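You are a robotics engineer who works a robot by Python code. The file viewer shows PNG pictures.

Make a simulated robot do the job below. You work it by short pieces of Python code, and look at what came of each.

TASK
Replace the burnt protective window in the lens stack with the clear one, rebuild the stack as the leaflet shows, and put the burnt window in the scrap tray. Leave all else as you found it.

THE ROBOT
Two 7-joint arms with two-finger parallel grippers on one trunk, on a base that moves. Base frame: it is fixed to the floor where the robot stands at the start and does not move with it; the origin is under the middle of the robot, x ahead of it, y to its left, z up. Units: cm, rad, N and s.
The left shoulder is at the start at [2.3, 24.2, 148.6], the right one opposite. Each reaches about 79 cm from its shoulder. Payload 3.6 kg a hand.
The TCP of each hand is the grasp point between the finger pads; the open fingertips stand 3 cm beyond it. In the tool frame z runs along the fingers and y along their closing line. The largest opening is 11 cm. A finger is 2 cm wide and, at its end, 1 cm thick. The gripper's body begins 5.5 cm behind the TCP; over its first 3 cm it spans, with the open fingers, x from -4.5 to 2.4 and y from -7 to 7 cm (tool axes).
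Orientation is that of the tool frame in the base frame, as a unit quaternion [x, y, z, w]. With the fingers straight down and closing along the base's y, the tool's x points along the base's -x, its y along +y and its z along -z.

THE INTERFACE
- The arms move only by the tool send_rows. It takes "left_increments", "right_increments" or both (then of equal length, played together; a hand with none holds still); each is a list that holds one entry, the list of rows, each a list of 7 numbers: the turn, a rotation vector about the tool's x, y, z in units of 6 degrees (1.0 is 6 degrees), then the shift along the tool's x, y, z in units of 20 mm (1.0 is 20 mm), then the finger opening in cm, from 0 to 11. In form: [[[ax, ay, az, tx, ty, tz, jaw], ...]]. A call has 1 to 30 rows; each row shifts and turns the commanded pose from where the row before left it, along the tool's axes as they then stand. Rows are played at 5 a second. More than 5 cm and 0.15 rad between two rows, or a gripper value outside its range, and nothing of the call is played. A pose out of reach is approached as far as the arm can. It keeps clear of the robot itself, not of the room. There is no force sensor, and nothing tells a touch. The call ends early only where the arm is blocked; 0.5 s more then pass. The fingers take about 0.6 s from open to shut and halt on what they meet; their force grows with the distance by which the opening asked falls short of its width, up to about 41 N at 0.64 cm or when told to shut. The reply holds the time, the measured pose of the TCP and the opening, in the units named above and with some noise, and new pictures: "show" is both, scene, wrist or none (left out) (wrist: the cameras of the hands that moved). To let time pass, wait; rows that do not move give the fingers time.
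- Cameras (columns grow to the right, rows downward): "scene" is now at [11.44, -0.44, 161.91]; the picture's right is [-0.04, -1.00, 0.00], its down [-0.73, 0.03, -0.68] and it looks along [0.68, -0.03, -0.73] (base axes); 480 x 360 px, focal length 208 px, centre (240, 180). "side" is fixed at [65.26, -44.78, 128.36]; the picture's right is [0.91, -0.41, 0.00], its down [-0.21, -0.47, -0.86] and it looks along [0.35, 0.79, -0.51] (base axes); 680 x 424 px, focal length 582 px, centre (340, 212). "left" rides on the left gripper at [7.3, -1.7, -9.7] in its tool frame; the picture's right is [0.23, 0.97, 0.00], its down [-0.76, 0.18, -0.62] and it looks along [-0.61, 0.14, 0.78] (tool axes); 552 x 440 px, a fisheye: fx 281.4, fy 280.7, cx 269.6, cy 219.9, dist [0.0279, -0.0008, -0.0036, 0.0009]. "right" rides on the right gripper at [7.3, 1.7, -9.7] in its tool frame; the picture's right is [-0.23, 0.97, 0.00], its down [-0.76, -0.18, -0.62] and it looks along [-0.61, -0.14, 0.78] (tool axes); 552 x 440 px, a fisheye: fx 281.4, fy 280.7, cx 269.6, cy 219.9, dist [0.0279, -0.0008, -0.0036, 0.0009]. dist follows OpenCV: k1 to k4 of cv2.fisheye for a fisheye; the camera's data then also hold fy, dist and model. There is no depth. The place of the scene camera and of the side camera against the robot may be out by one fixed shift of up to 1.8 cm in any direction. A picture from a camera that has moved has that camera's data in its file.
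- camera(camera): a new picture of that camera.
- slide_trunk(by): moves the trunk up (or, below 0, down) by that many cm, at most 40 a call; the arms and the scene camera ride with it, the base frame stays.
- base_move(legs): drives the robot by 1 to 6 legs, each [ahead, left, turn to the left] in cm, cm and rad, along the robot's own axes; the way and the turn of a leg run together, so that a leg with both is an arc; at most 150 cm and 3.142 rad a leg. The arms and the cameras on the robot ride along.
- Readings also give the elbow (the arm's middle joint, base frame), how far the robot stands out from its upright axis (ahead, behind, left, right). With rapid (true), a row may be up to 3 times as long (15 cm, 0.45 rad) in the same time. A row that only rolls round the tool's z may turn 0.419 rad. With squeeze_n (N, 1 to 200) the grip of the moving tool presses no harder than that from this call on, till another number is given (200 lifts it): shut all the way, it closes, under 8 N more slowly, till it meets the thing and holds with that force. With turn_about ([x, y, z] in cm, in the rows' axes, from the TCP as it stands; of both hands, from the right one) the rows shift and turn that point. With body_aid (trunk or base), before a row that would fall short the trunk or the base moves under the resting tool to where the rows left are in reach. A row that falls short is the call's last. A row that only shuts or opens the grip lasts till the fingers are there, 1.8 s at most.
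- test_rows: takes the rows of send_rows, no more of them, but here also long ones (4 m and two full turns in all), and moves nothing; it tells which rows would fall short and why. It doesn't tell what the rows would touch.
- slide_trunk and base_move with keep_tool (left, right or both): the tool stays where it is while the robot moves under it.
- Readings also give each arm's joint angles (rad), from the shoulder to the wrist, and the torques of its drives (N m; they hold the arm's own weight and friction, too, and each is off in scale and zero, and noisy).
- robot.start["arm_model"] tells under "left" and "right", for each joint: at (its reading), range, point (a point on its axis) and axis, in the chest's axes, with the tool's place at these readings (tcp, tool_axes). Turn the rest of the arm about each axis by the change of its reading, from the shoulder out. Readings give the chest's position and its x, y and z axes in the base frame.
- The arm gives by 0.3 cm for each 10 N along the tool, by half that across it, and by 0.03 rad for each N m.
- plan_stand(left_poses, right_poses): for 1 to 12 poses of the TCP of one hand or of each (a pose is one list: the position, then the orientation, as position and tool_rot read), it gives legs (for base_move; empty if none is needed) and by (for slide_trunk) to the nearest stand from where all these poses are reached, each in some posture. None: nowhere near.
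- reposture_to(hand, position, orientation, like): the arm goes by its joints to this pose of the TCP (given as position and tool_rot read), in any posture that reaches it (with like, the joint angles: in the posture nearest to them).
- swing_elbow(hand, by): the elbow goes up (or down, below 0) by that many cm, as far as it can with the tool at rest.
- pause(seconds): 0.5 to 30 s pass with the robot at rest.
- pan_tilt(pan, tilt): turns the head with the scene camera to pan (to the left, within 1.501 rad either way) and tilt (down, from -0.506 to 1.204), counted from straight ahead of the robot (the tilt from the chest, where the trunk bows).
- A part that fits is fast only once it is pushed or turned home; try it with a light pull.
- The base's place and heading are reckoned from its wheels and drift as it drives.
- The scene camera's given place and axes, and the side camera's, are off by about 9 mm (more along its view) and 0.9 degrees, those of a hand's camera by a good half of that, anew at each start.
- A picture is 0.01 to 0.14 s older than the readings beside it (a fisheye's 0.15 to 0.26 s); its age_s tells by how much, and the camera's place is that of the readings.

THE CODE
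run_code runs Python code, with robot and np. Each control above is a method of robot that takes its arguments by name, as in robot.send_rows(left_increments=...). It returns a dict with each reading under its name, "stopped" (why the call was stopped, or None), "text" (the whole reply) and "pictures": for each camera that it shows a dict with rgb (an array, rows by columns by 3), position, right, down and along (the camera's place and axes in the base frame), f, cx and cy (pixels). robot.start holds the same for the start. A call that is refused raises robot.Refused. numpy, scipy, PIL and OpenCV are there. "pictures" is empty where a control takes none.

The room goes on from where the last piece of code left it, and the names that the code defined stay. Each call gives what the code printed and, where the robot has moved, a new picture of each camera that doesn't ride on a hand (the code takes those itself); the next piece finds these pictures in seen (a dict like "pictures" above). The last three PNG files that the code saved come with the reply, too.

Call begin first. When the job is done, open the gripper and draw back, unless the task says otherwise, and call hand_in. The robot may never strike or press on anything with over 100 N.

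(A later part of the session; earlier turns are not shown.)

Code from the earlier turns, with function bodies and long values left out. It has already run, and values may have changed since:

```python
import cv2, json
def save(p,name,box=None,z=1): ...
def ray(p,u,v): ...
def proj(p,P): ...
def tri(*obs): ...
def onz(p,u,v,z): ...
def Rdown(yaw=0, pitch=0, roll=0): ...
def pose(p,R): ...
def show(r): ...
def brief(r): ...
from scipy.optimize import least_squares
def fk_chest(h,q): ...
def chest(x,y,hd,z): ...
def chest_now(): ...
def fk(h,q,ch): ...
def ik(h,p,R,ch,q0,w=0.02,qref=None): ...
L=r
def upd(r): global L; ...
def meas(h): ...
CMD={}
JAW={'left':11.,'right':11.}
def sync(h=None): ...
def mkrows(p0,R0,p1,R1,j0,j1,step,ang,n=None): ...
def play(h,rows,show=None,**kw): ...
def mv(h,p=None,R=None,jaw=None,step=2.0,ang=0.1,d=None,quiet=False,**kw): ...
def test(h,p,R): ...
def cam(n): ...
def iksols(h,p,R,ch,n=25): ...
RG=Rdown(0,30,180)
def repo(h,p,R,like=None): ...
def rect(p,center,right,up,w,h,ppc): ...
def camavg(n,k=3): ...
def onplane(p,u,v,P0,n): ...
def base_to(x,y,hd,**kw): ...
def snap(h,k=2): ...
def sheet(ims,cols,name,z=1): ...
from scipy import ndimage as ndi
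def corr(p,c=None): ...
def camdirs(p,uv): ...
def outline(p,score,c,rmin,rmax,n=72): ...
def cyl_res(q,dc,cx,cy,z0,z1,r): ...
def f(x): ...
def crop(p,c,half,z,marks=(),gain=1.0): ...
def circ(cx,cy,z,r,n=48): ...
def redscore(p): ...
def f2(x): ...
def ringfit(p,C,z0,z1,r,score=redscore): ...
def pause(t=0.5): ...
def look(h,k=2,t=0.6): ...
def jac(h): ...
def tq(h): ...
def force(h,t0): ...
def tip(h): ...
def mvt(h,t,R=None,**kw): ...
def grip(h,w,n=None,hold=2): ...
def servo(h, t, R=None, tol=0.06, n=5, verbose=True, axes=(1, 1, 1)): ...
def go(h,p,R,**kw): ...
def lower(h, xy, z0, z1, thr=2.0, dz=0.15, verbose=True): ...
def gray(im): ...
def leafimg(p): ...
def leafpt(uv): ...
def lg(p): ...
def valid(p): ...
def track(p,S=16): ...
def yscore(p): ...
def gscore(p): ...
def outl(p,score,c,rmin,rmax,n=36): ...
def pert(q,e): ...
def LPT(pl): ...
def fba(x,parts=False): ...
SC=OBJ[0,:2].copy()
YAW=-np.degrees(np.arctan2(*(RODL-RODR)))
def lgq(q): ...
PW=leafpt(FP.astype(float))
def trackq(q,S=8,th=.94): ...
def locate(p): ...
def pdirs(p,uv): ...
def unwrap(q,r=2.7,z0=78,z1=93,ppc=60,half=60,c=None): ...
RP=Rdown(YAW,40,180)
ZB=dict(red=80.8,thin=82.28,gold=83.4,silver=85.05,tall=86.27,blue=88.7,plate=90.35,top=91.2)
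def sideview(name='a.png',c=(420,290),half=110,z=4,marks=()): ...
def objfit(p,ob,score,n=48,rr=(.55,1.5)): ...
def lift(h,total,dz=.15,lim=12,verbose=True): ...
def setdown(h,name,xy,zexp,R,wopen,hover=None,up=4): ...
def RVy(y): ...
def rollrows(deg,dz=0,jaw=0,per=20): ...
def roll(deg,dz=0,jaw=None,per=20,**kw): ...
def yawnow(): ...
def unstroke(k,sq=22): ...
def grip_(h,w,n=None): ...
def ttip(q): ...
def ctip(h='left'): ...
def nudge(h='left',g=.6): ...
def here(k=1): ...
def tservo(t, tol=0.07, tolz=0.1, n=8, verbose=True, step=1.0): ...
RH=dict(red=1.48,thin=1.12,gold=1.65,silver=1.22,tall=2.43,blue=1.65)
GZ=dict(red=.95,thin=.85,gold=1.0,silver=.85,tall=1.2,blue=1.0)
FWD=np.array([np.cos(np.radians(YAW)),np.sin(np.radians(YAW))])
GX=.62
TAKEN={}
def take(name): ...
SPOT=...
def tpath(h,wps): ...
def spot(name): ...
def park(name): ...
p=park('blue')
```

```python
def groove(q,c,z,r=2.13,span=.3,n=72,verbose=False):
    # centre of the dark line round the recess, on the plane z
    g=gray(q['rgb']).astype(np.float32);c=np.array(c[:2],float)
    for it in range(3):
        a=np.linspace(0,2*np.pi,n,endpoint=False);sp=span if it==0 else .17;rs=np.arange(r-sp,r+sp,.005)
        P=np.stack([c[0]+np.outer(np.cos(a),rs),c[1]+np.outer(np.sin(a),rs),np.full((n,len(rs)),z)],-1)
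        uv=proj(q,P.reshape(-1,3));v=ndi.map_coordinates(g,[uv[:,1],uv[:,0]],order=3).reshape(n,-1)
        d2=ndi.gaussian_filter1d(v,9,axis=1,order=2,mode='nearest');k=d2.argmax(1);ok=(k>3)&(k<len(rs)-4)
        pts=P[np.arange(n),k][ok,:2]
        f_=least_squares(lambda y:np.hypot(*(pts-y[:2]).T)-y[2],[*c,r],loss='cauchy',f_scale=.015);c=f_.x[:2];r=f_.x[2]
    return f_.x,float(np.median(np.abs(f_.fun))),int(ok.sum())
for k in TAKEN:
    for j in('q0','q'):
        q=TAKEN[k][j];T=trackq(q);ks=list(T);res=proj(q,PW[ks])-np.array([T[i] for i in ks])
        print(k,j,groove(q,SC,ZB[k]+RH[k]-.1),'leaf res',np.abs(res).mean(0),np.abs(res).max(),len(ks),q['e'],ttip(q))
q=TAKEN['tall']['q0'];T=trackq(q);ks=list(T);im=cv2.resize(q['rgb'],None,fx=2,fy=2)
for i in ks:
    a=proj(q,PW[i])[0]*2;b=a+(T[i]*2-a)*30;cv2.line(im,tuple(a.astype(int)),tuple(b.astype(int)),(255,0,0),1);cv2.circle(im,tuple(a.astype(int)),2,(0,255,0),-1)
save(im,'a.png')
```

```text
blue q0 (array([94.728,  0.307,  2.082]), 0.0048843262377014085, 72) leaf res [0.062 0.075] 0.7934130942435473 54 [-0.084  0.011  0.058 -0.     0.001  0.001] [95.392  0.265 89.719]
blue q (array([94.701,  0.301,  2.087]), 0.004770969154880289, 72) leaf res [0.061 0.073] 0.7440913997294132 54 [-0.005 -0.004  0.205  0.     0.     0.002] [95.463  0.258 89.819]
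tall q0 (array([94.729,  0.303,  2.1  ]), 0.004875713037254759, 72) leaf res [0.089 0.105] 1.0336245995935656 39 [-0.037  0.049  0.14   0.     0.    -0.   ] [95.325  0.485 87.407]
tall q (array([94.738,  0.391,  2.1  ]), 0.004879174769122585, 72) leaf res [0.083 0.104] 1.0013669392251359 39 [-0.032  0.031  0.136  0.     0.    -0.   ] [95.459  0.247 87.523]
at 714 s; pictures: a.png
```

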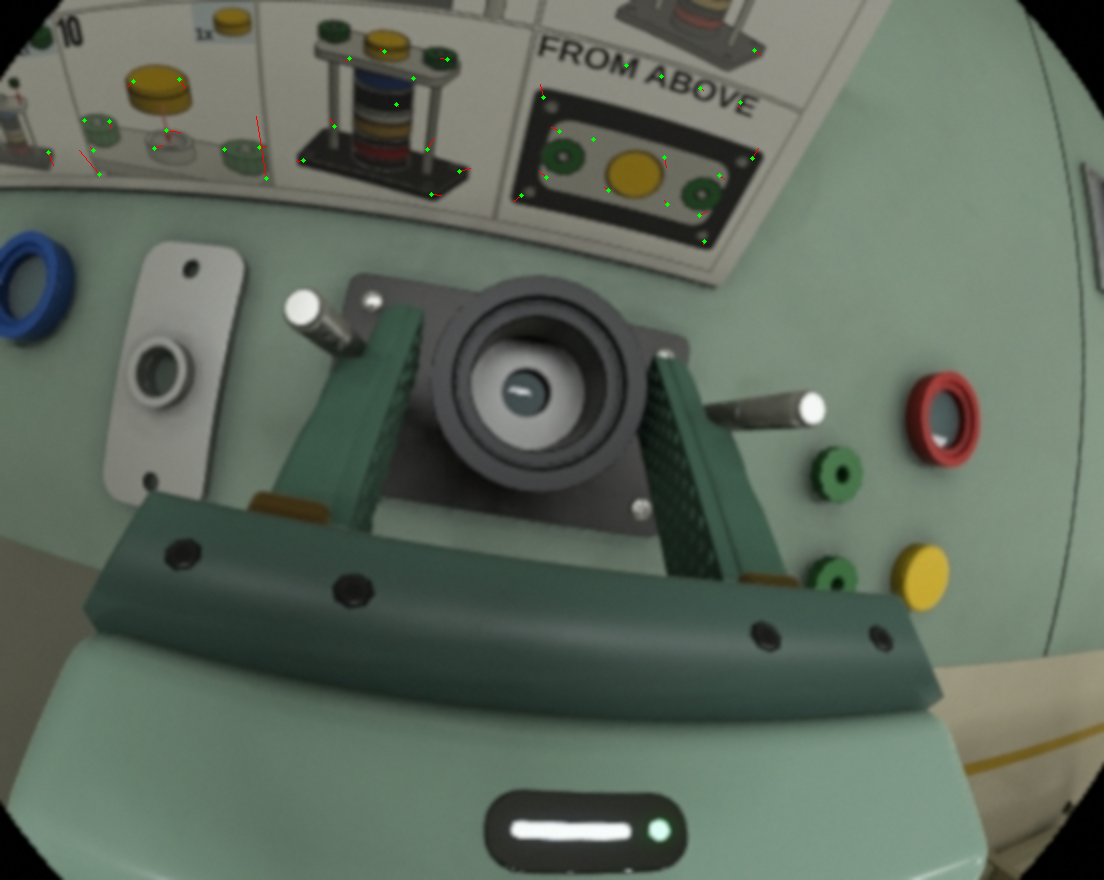

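```python
p=park('tall');save(p,'c.png',z=1.3);take('silver');print(groove(TAKEN['silver']['q0'],SC,ZB['silver']+RH['silver']-.1))
```

```text
down at [97.024 33.23  79.611] F [2.259 0.814 3.492] expected 79.5
grip 6.36
[0.115, 0.878, -0.192, 1.37, 0.864, -0.78, -2.569] [55.65, 26.32, 108.68] [51.3, 32.4, 59.3, 61.1]
true tip [95.294  0.316 94.539] err [-0.056  0.024 -0.061] its 0 n 77
true tip [95.277  0.306 87.937] err [-0.073  0.014 -0.163] its 2 n 44
true tip [95.398  0.399 86.081] err [0.048 0.107 0.181] its 7 n 32
grip 5.36
gripped at [95.525  0.391 85.923] [ 4.076  2.441 -0.2  ]
[[95.579  0.353 86.063 -1.022  0.28  -0.826  5.36 ]
 [95.497  0.413 86.261 -0.779  0.075 -1.207  5.36 ]
 [95.467  0.505 86.631 -0.931  0.247 -1.113  5.36 ]]
(array([94.717,  0.325,  2.075]), 0.00016689347561316126, 72)
at 762 s; pictures: scene, side, c.png, a.png, b.png
```

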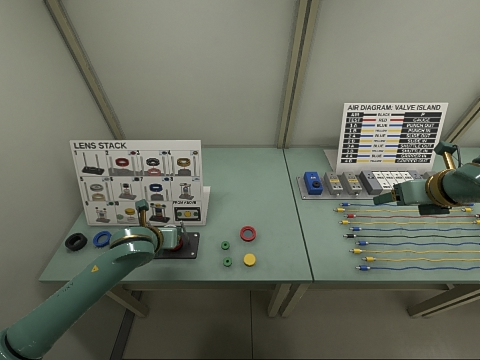

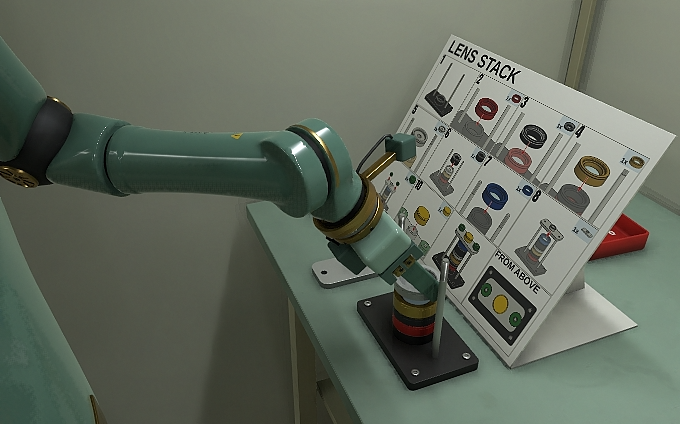

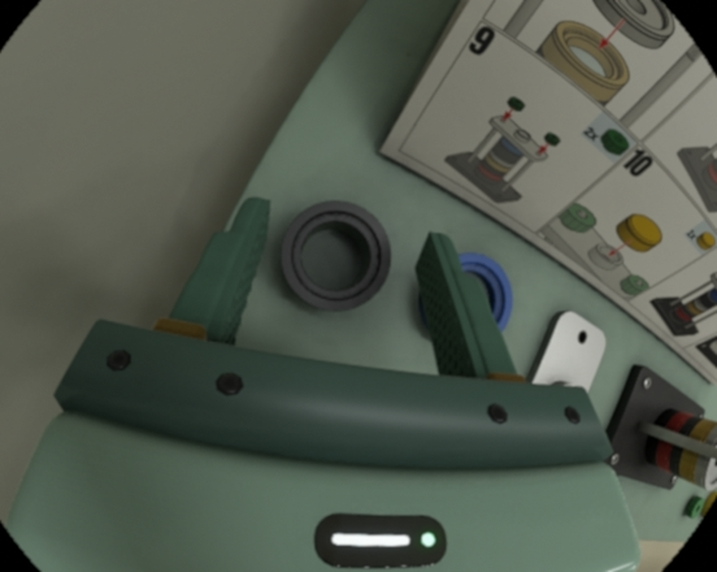

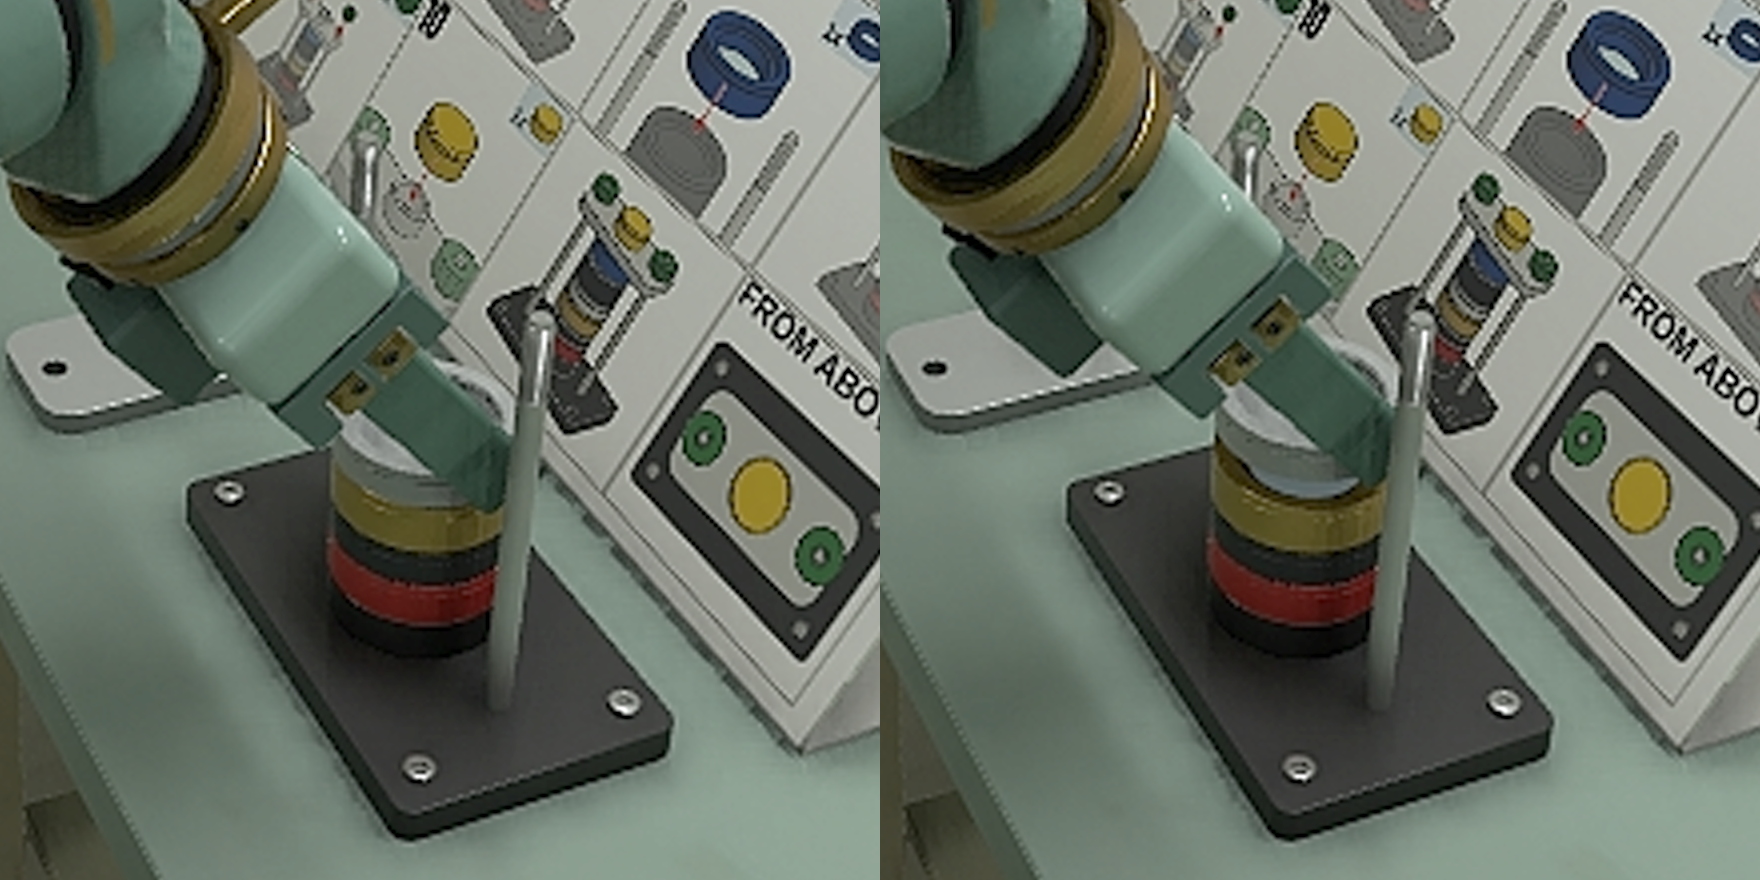

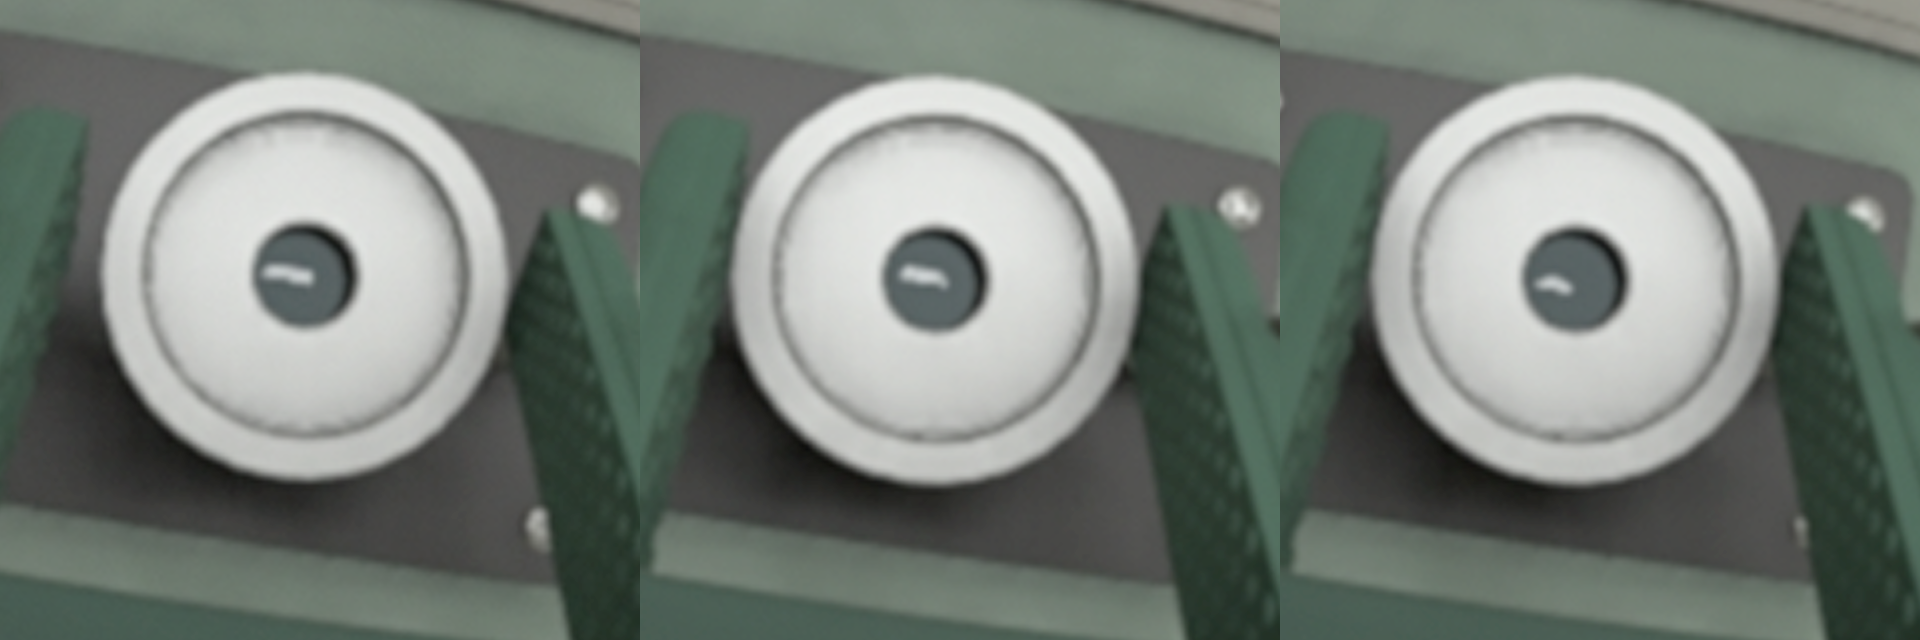

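```python
def take(name):
    xy=SC+GX*FWD
    if abs(JAW['left']-6.0)>.01:grip_('left',6.0)
    tservo([*xy,94.6],tol=.14,tolz=.3,step=2)
    if ZB[name]+GZ[name]<88:tservo([*xy,ZB[name]+GZ[name]+2.0],tol=.14,tolz=.25,step=1.2)
    q0=tservo([*xy,ZB[name]+GZ[name]],tol=.11,tolz=.08,step=.7,n=12)
    print('ring on axis:',groove(q0,SC,ZB[name]+RH[name]-.1))
    t00=tq('left');grip('left',0,15);q=here(2);print('gripped at',ttip(q),force('left',t00));a=sideview(None)
    TAKEN[name]=dict(q0=q0,q=q)
    lift('left',.9,dz=.3,lim=8);b=sideview(None);q1=here(2);TAKEN[name]['q1']=q1
    sheet([a,b],2,'a.png');sheet([crop(x,[270,205],80,4,gain=1.3) for x in(q0,q,q1)],3,'b.png')
p=park('silver');save(p,'c.png',z=1.3);take('gold')
```

```text
down at [89.699 32.839 79.235] F [0.778 0.906 2.436] expected 79.15
grip 6.38
[-0.253, 0.958, -0.037, 1.609, 0.745, -0.695, -2.4] [49.07, 28.33, 110.97] [48.8, 32.4, 58.7, 61.1]
true tip [95.403  0.266 94.474] err [ 0.053 -0.026 -0.126] its 0 n 76
true tip [95.234  0.408 86.644] err [-0.116  0.116  0.244] its 0 n 36
true tip [95.276  0.192 84.477] err [-0.073 -0.1    0.077] its 4 n 26
ring on axis: (array([94.738,  0.456,  2.09 ]), 0.004417111150578856, 72)
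grip 5.36
gripped at [95.265  0.185 84.513] [-0.615  0.701  1.617]
[[95.343  0.43  84.448 -0.174 -0.042 -1.804  5.36 ]
 [95.273  0.234 84.858  0.843 -1.    -2.595  5.36 ]
 [95.393  0.324 85.218 -0.347  0.176 -1.72   5.36 ]]
at 803 s; pictures: scene, side, c.png, a.png, b.png
```

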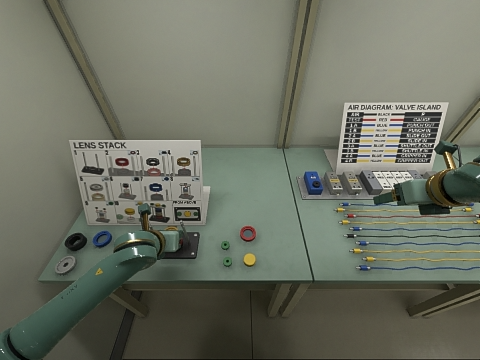

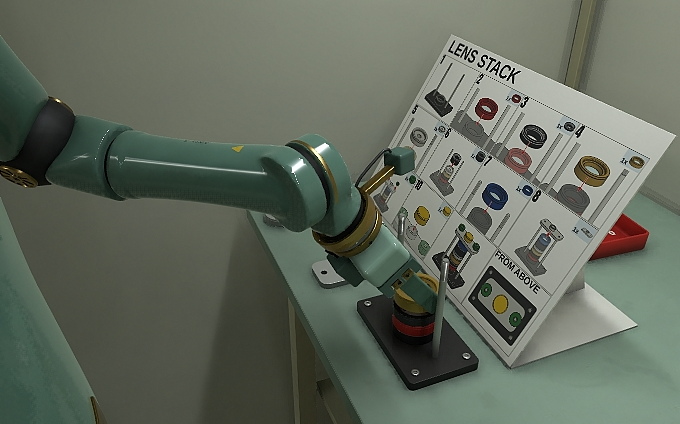

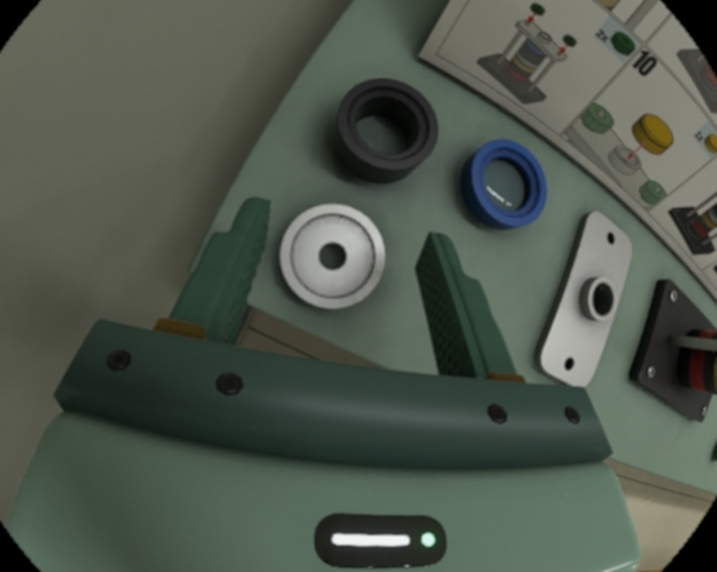

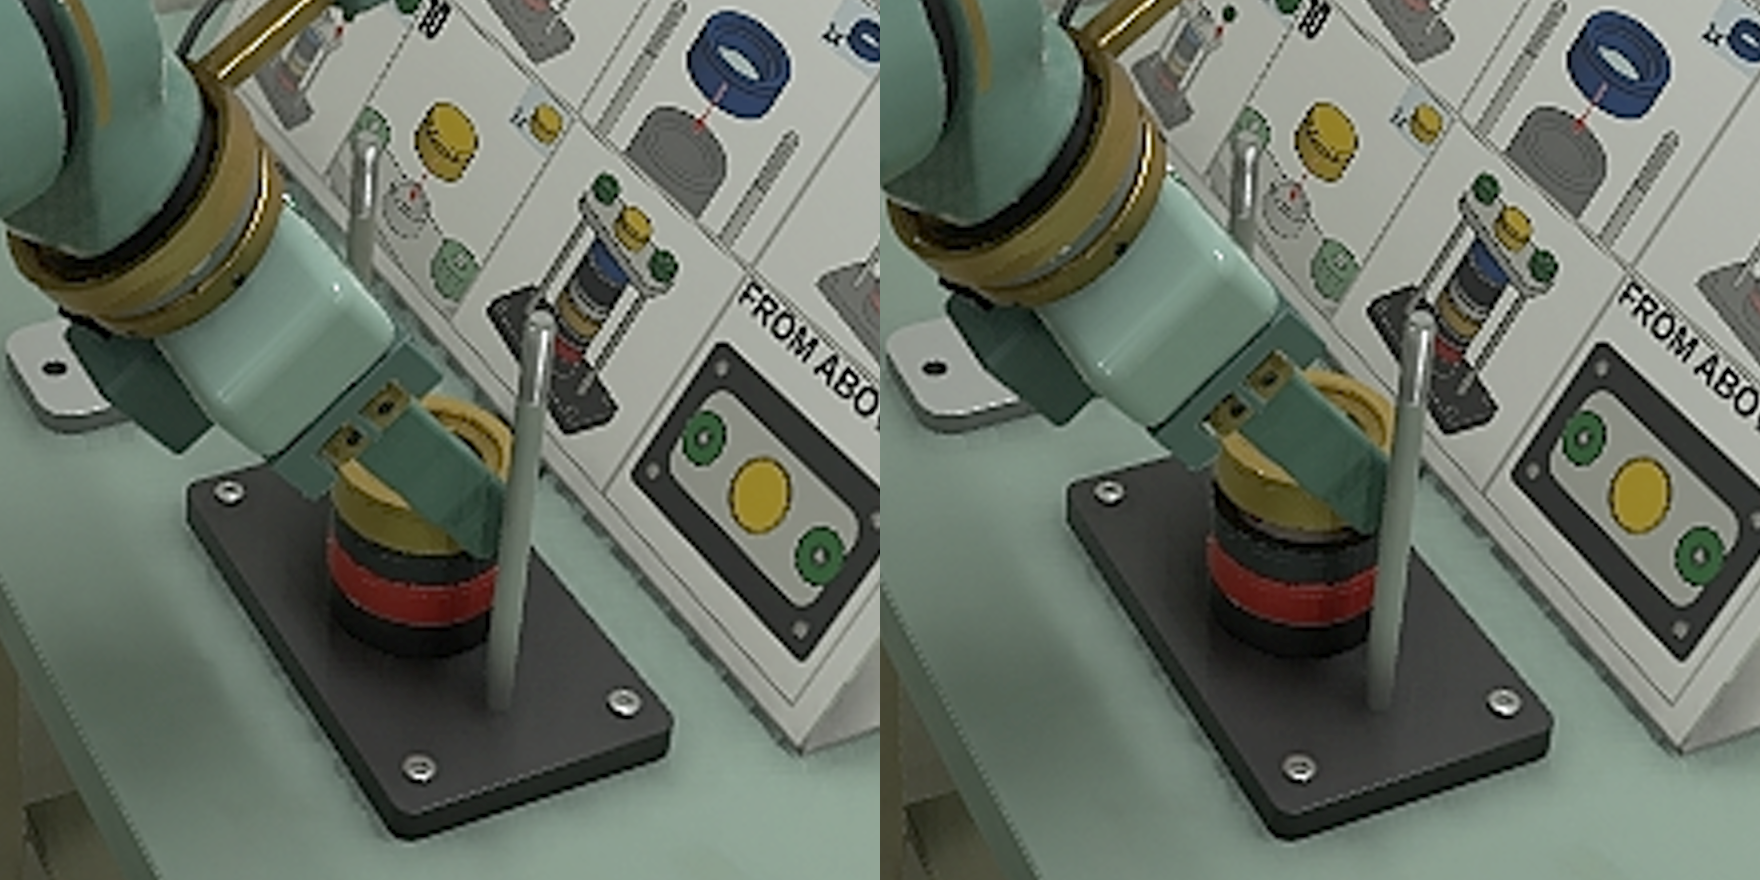

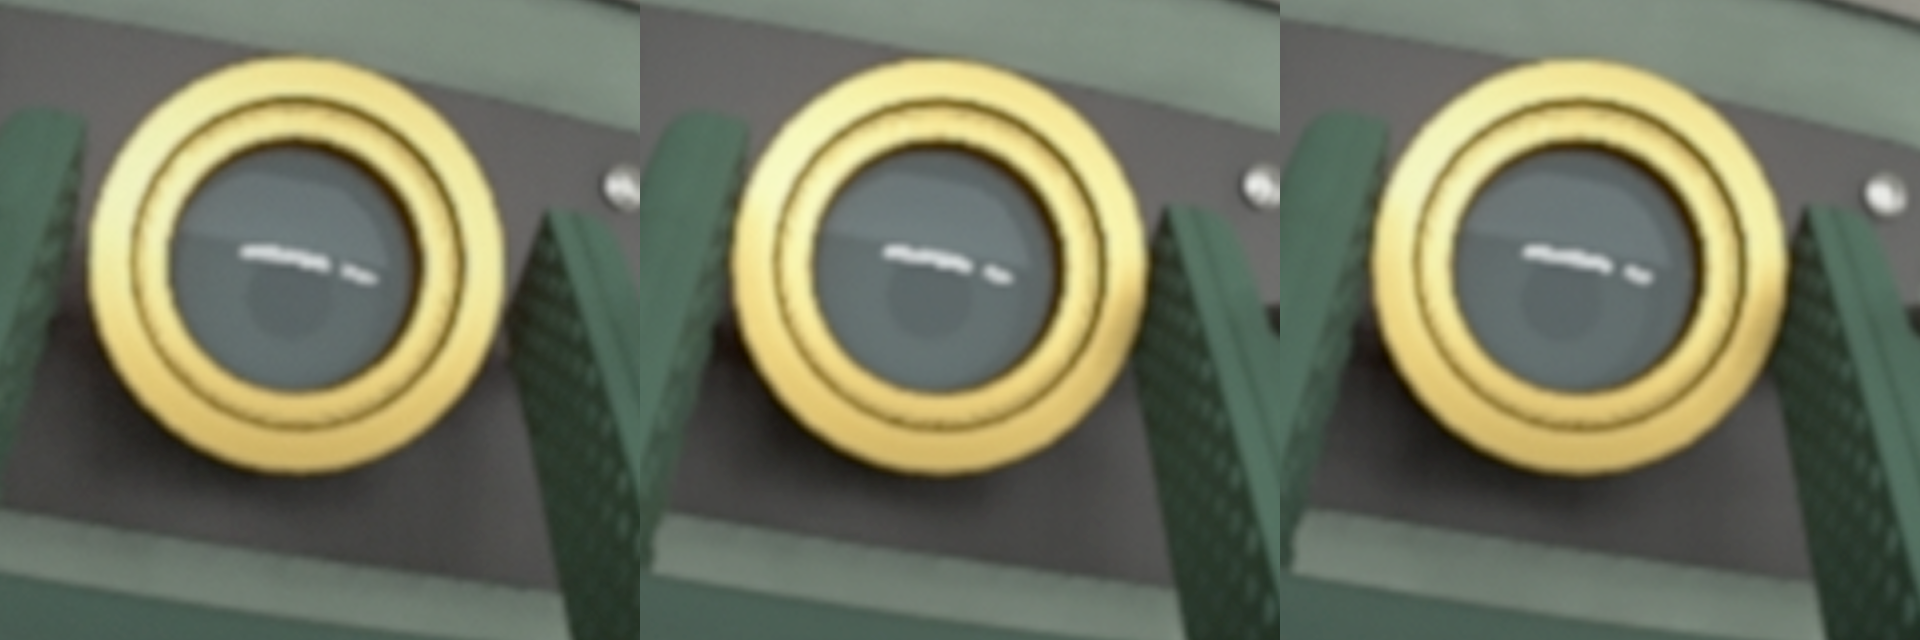

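```python
p=park('gold');save(p,'c.png',z=1.3);GZ['thin']=.88;take('thin')
```

```text
down at [90.152 24.382 79.403] F [0.314 0.9   4.076] expected 79.3
grip 6.36
[-0.206, 0.984, -0.201, 1.754, 0.648, -0.724, -2.313] [49.62, 28.37, 111.32] [48.8, 32.4, 57.1, 61.1]
true tip [95.318  0.259 94.874] err [-0.032 -0.033  0.274] its 0 n 78
true tip [95.287  0.395 85.174] err [-0.063  0.103  0.014] its 1 n 29
true tip [95.404  0.366 83.097] err [ 0.054  0.074 -0.063] its 2 n 22
ring on axis: (array([94.729,  0.4  ,  2.099]), 0.004814773576363951, 72)
grip 5.36
gripped at [95.412  0.354 83.12 ] [2.218 2.77  3.006]
[[95.673  0.282 83.258 -0.035 -0.457 -2.781  5.36 ]
 [95.473  0.382 83.558 -0.671 -0.069 -1.992  5.36 ]
 [95.553  0.412 84.048 -0.602 -0.11  -2.066  5.36 ]]
at 840 s; pictures: scene, side, c.png, a.png, b.png
```

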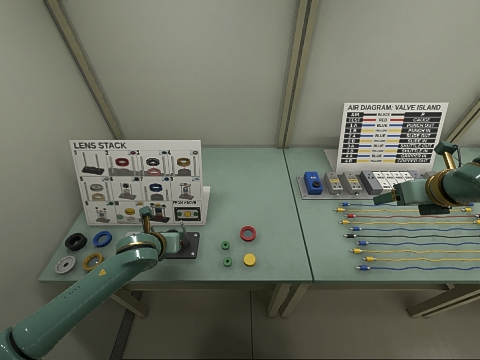

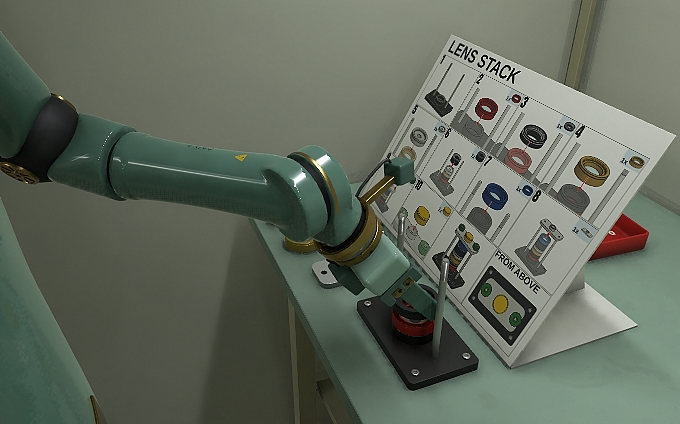

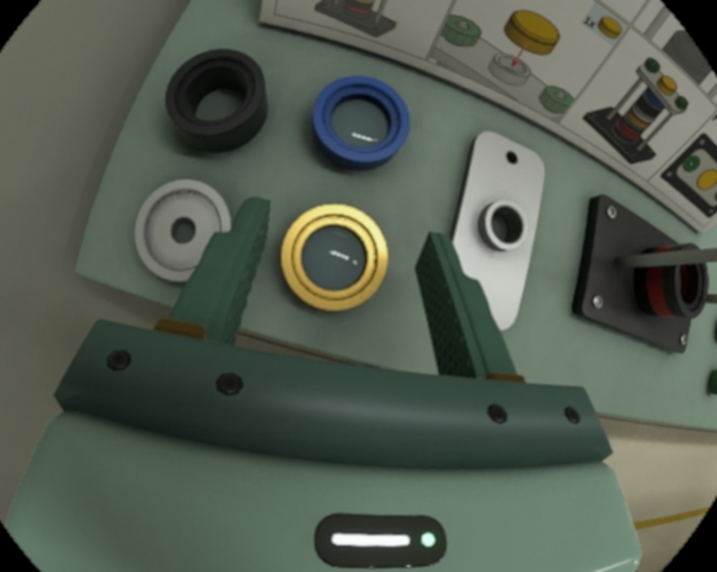

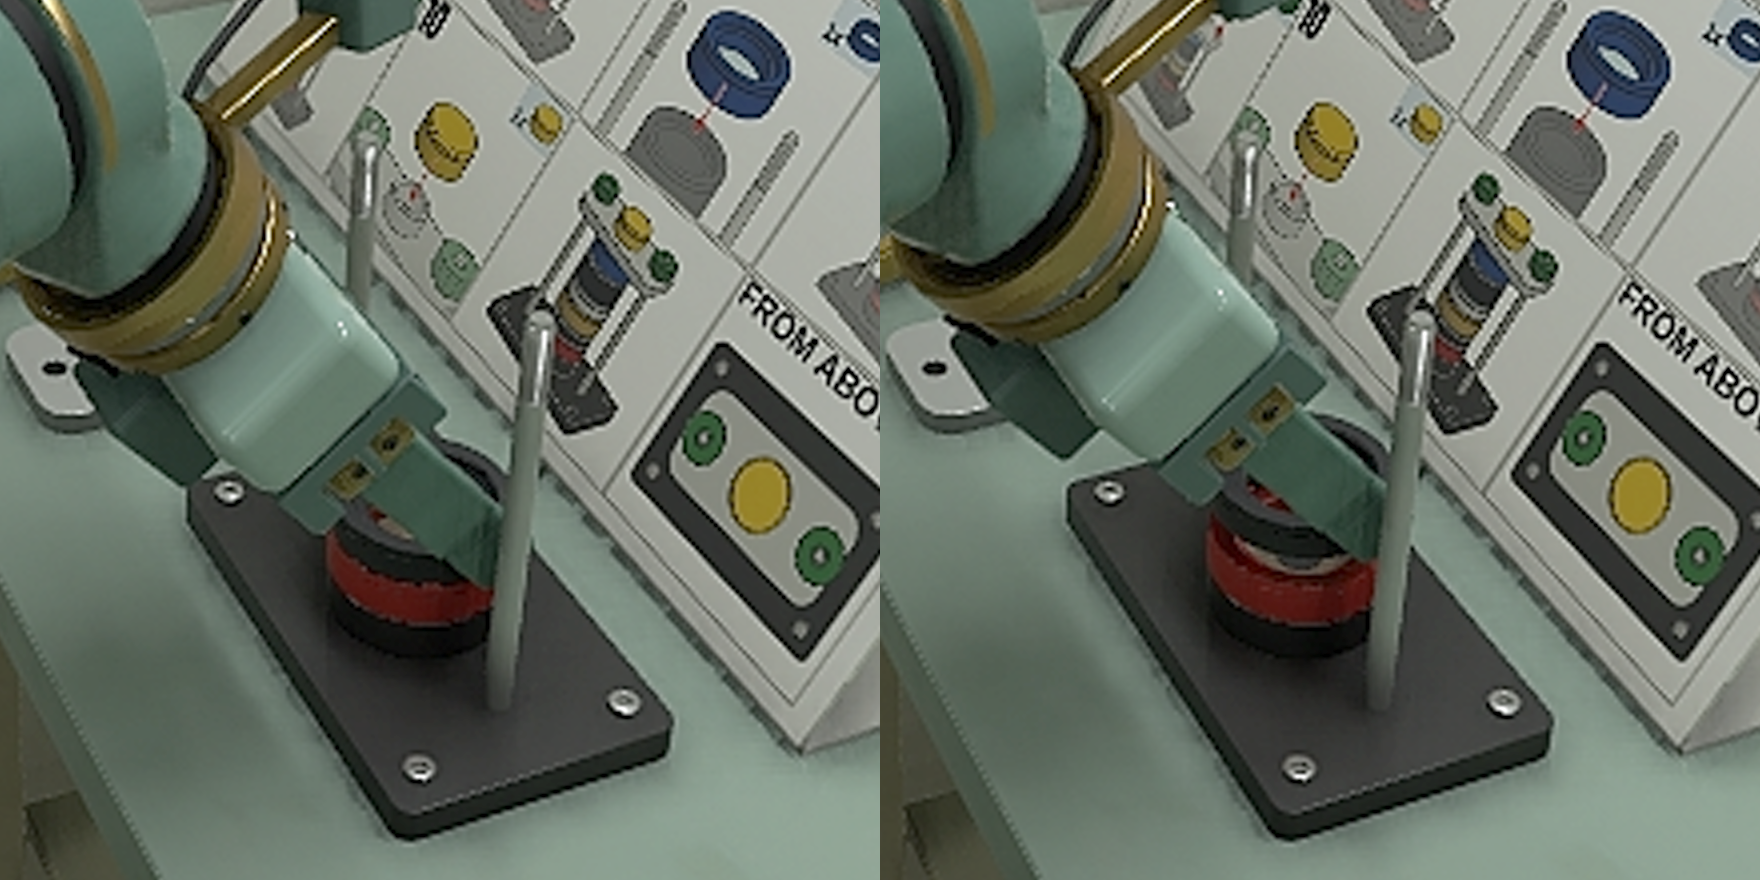

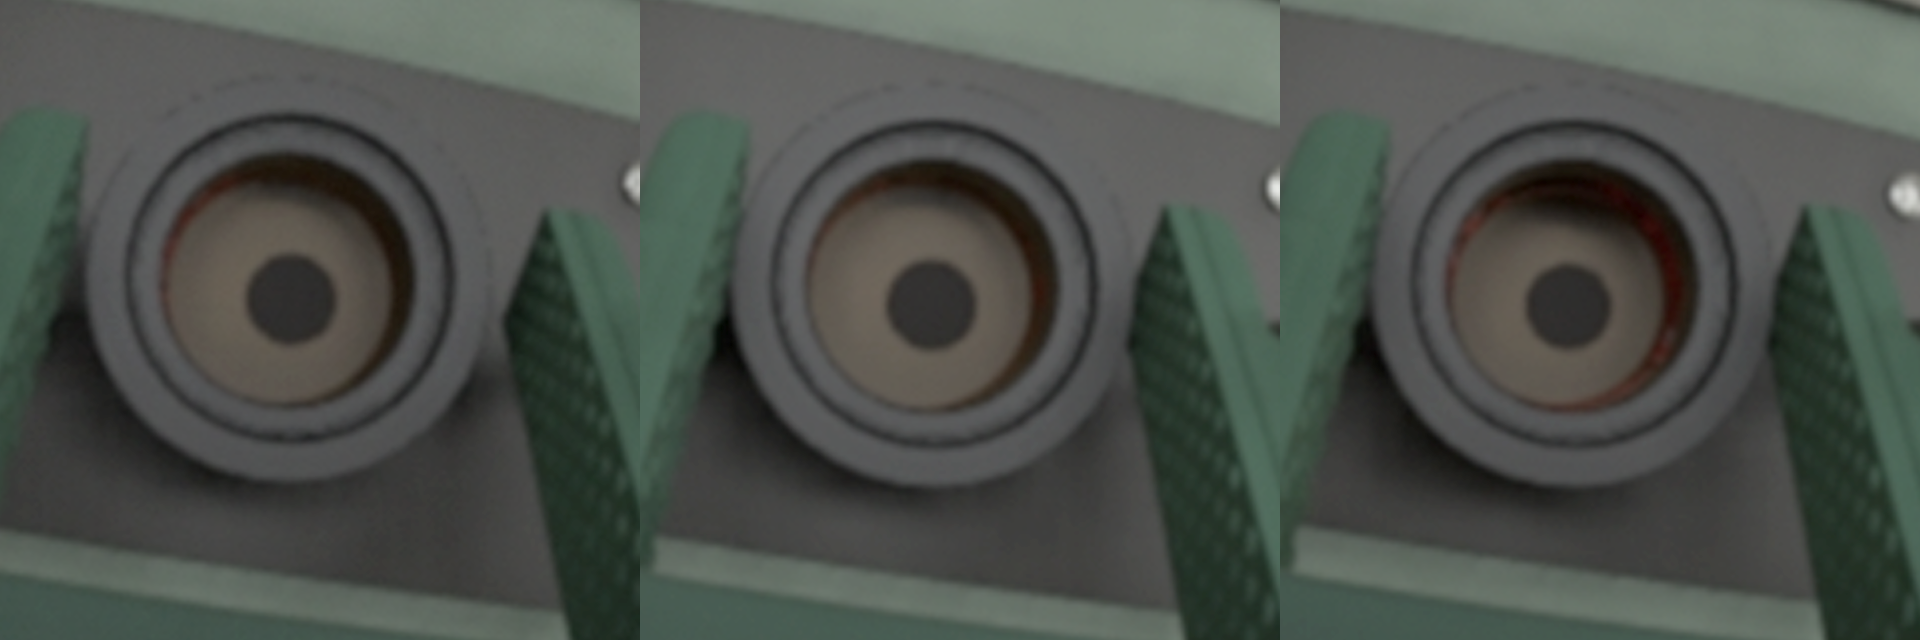

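```python
p=park('thin');save(p,'c.png',z=1.3);GZ['red']=1.0;take('red')
```

```text
down at [ 90.855 -33.319  79.363] F [1.307 0.026 3.22 ] expected 79.18
grip 6.34
[0.564, 0.01, -1.232, 1.429, 0.332, -1.262, -1.983] [67.21, 0.49, 101.79] [48.8, 32.4, 30.3, 61.2]
true tip [95.47   0.348 94.713] err [0.12  0.056 0.113] its 0 n 78
true tip [95.324  0.199 83.779] err [-0.026 -0.093 -0.021] its 2 n 23
true tip [95.333  0.284 81.767] err [-0.017 -0.008 -0.033] its 3 n 17
ring on axis: (array([94.719,  0.382,  2.085]), 0.004889694086128715, 72)
grip 5.37
gripped at [95.28   0.19  81.859] [ 1.369 -0.015 -1.347]
[[95.363  0.178 81.678 -0.378  0.077  0.149  5.37 ]
 [95.403  0.218 82.018 -0.092 -0.182  0.061  5.37 ]
 [95.373  0.268 82.378 -0.206  0.164  0.09   5.37 ]]
at 883 s; pictures: scene, side, c.png, a.png, b.png
```

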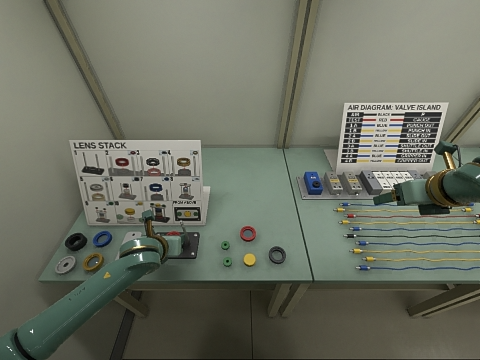

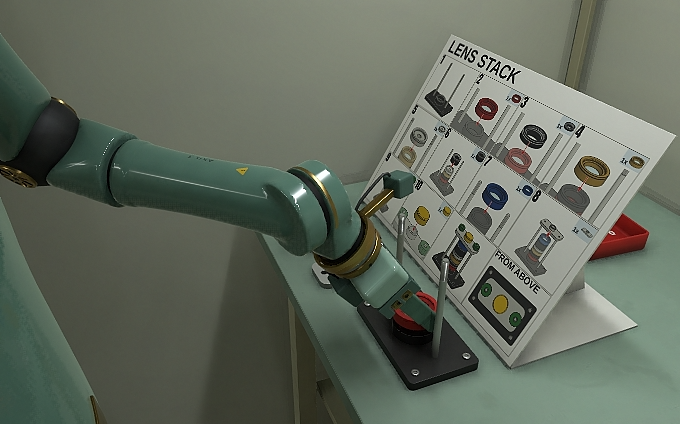

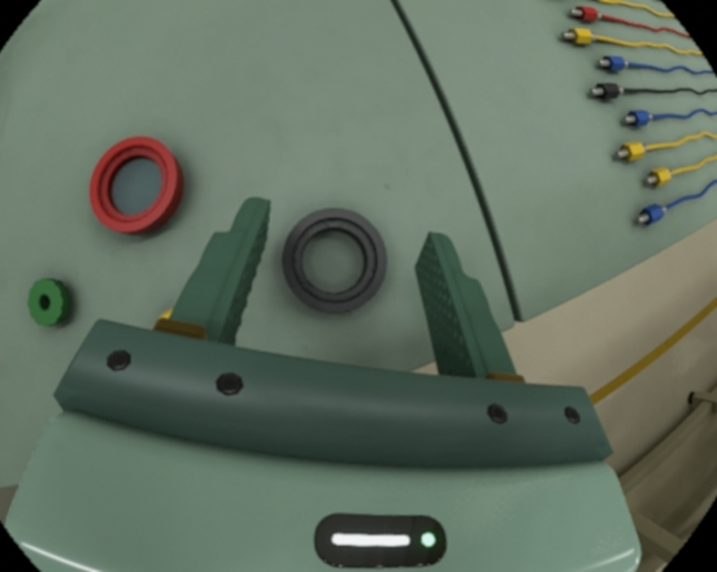

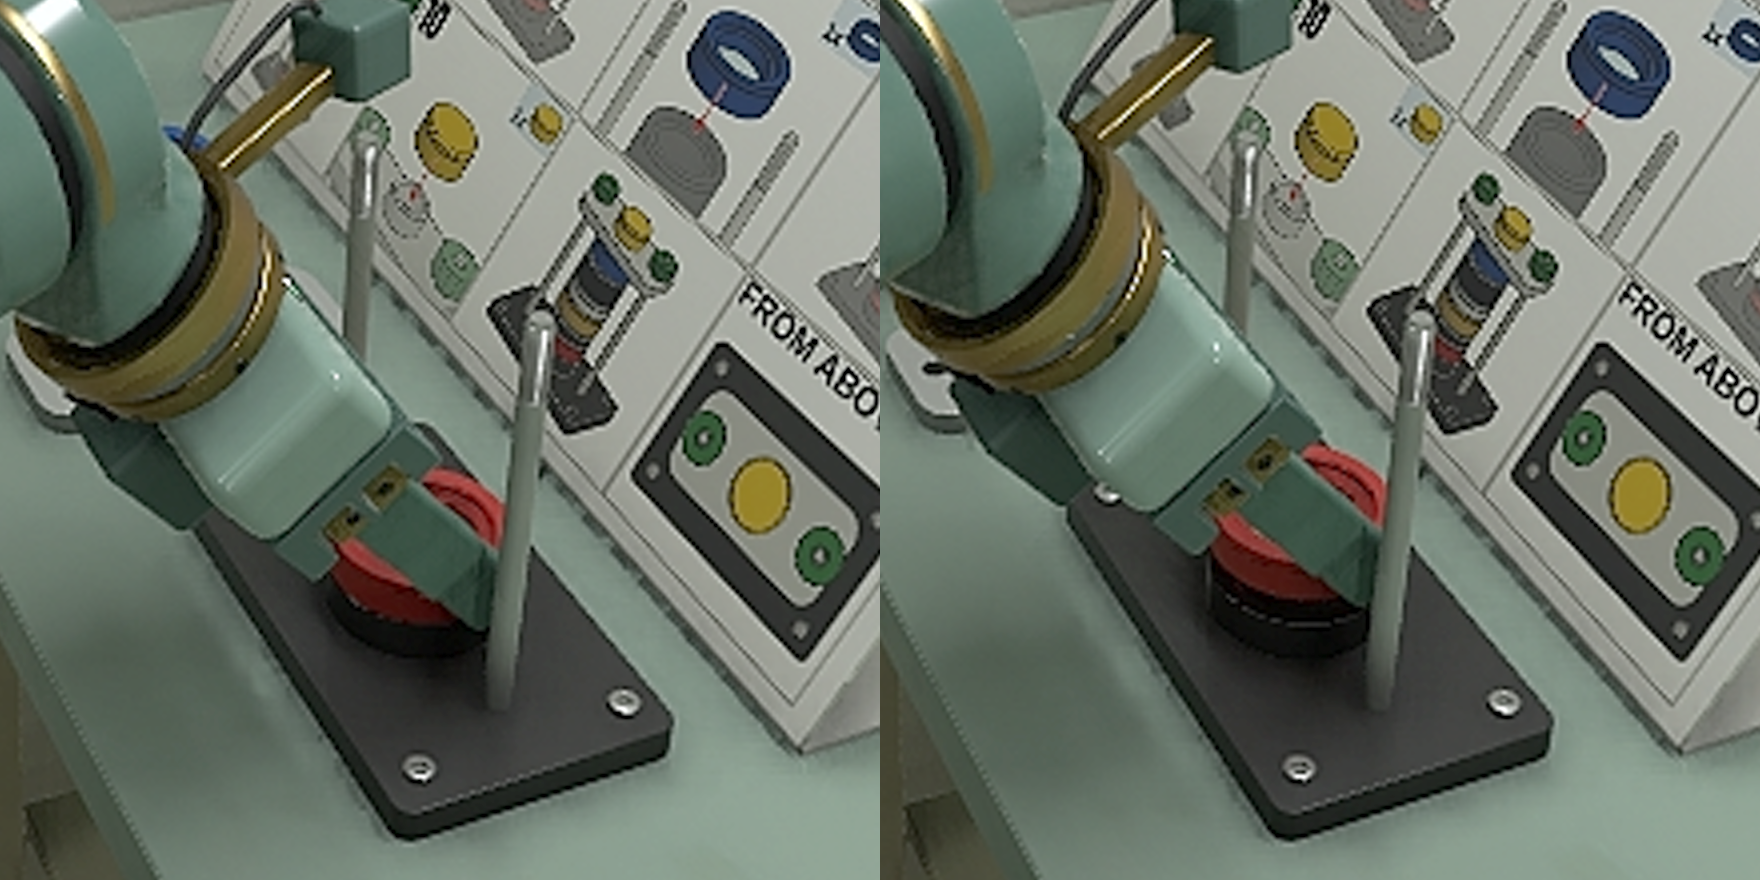

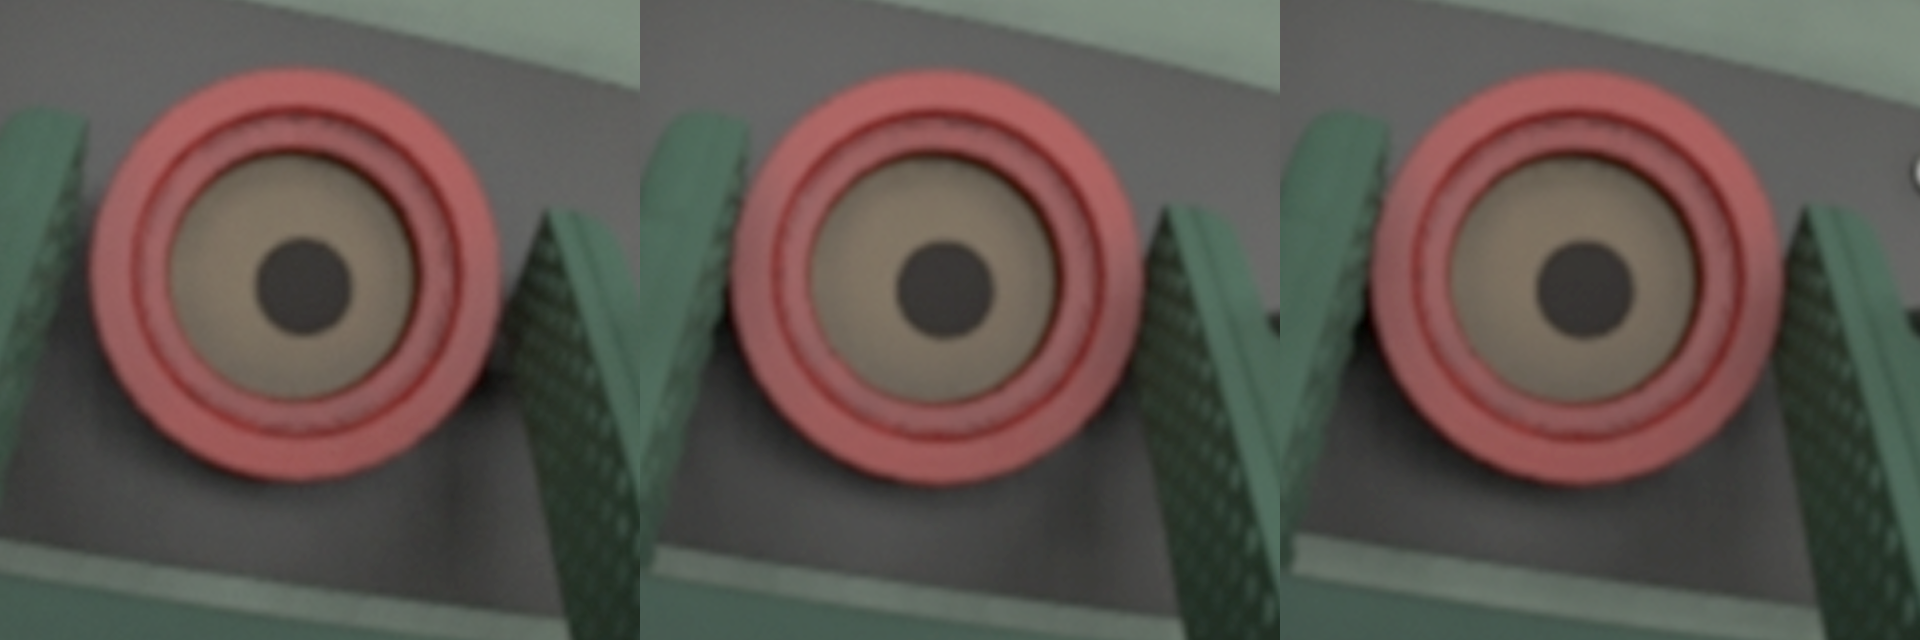

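```python
p=park('red');save(p,'c.png',z=1.3)
qs0=tservo([*(SC+GX*FWD),84.5],tol=.2,tolz=.3,step=1.5)
print(groove(qs0,SC,ZB['red']-.1))
sheet([crop(qs0,[270,205],80,5.5,gain=1.5),sideview(None)],2,'a.png')
mvt('left',[*(SC+GX*FWD),96],step=1.5,quiet=True)
```

```text
down at [ 99.514 -33.849  79.184] F [-0.244  0.526  4.593] expected 79.3
grip 6.37
[0.726, -0.096, -1.159, 1.08, 0.422, -1.035, -2.189] [71.07, -3.05, 105.39] [55.4, 32.4, 30.3, 61.2]
true tip [95.469  0.222 84.714] err [ 0.12  -0.07   0.214] its 1 n 27
(array([94.669,  0.377,  2.031]), 0.008995901051685129, 72)
at 916 s; pictures: scene, side, c.png, a.png
```

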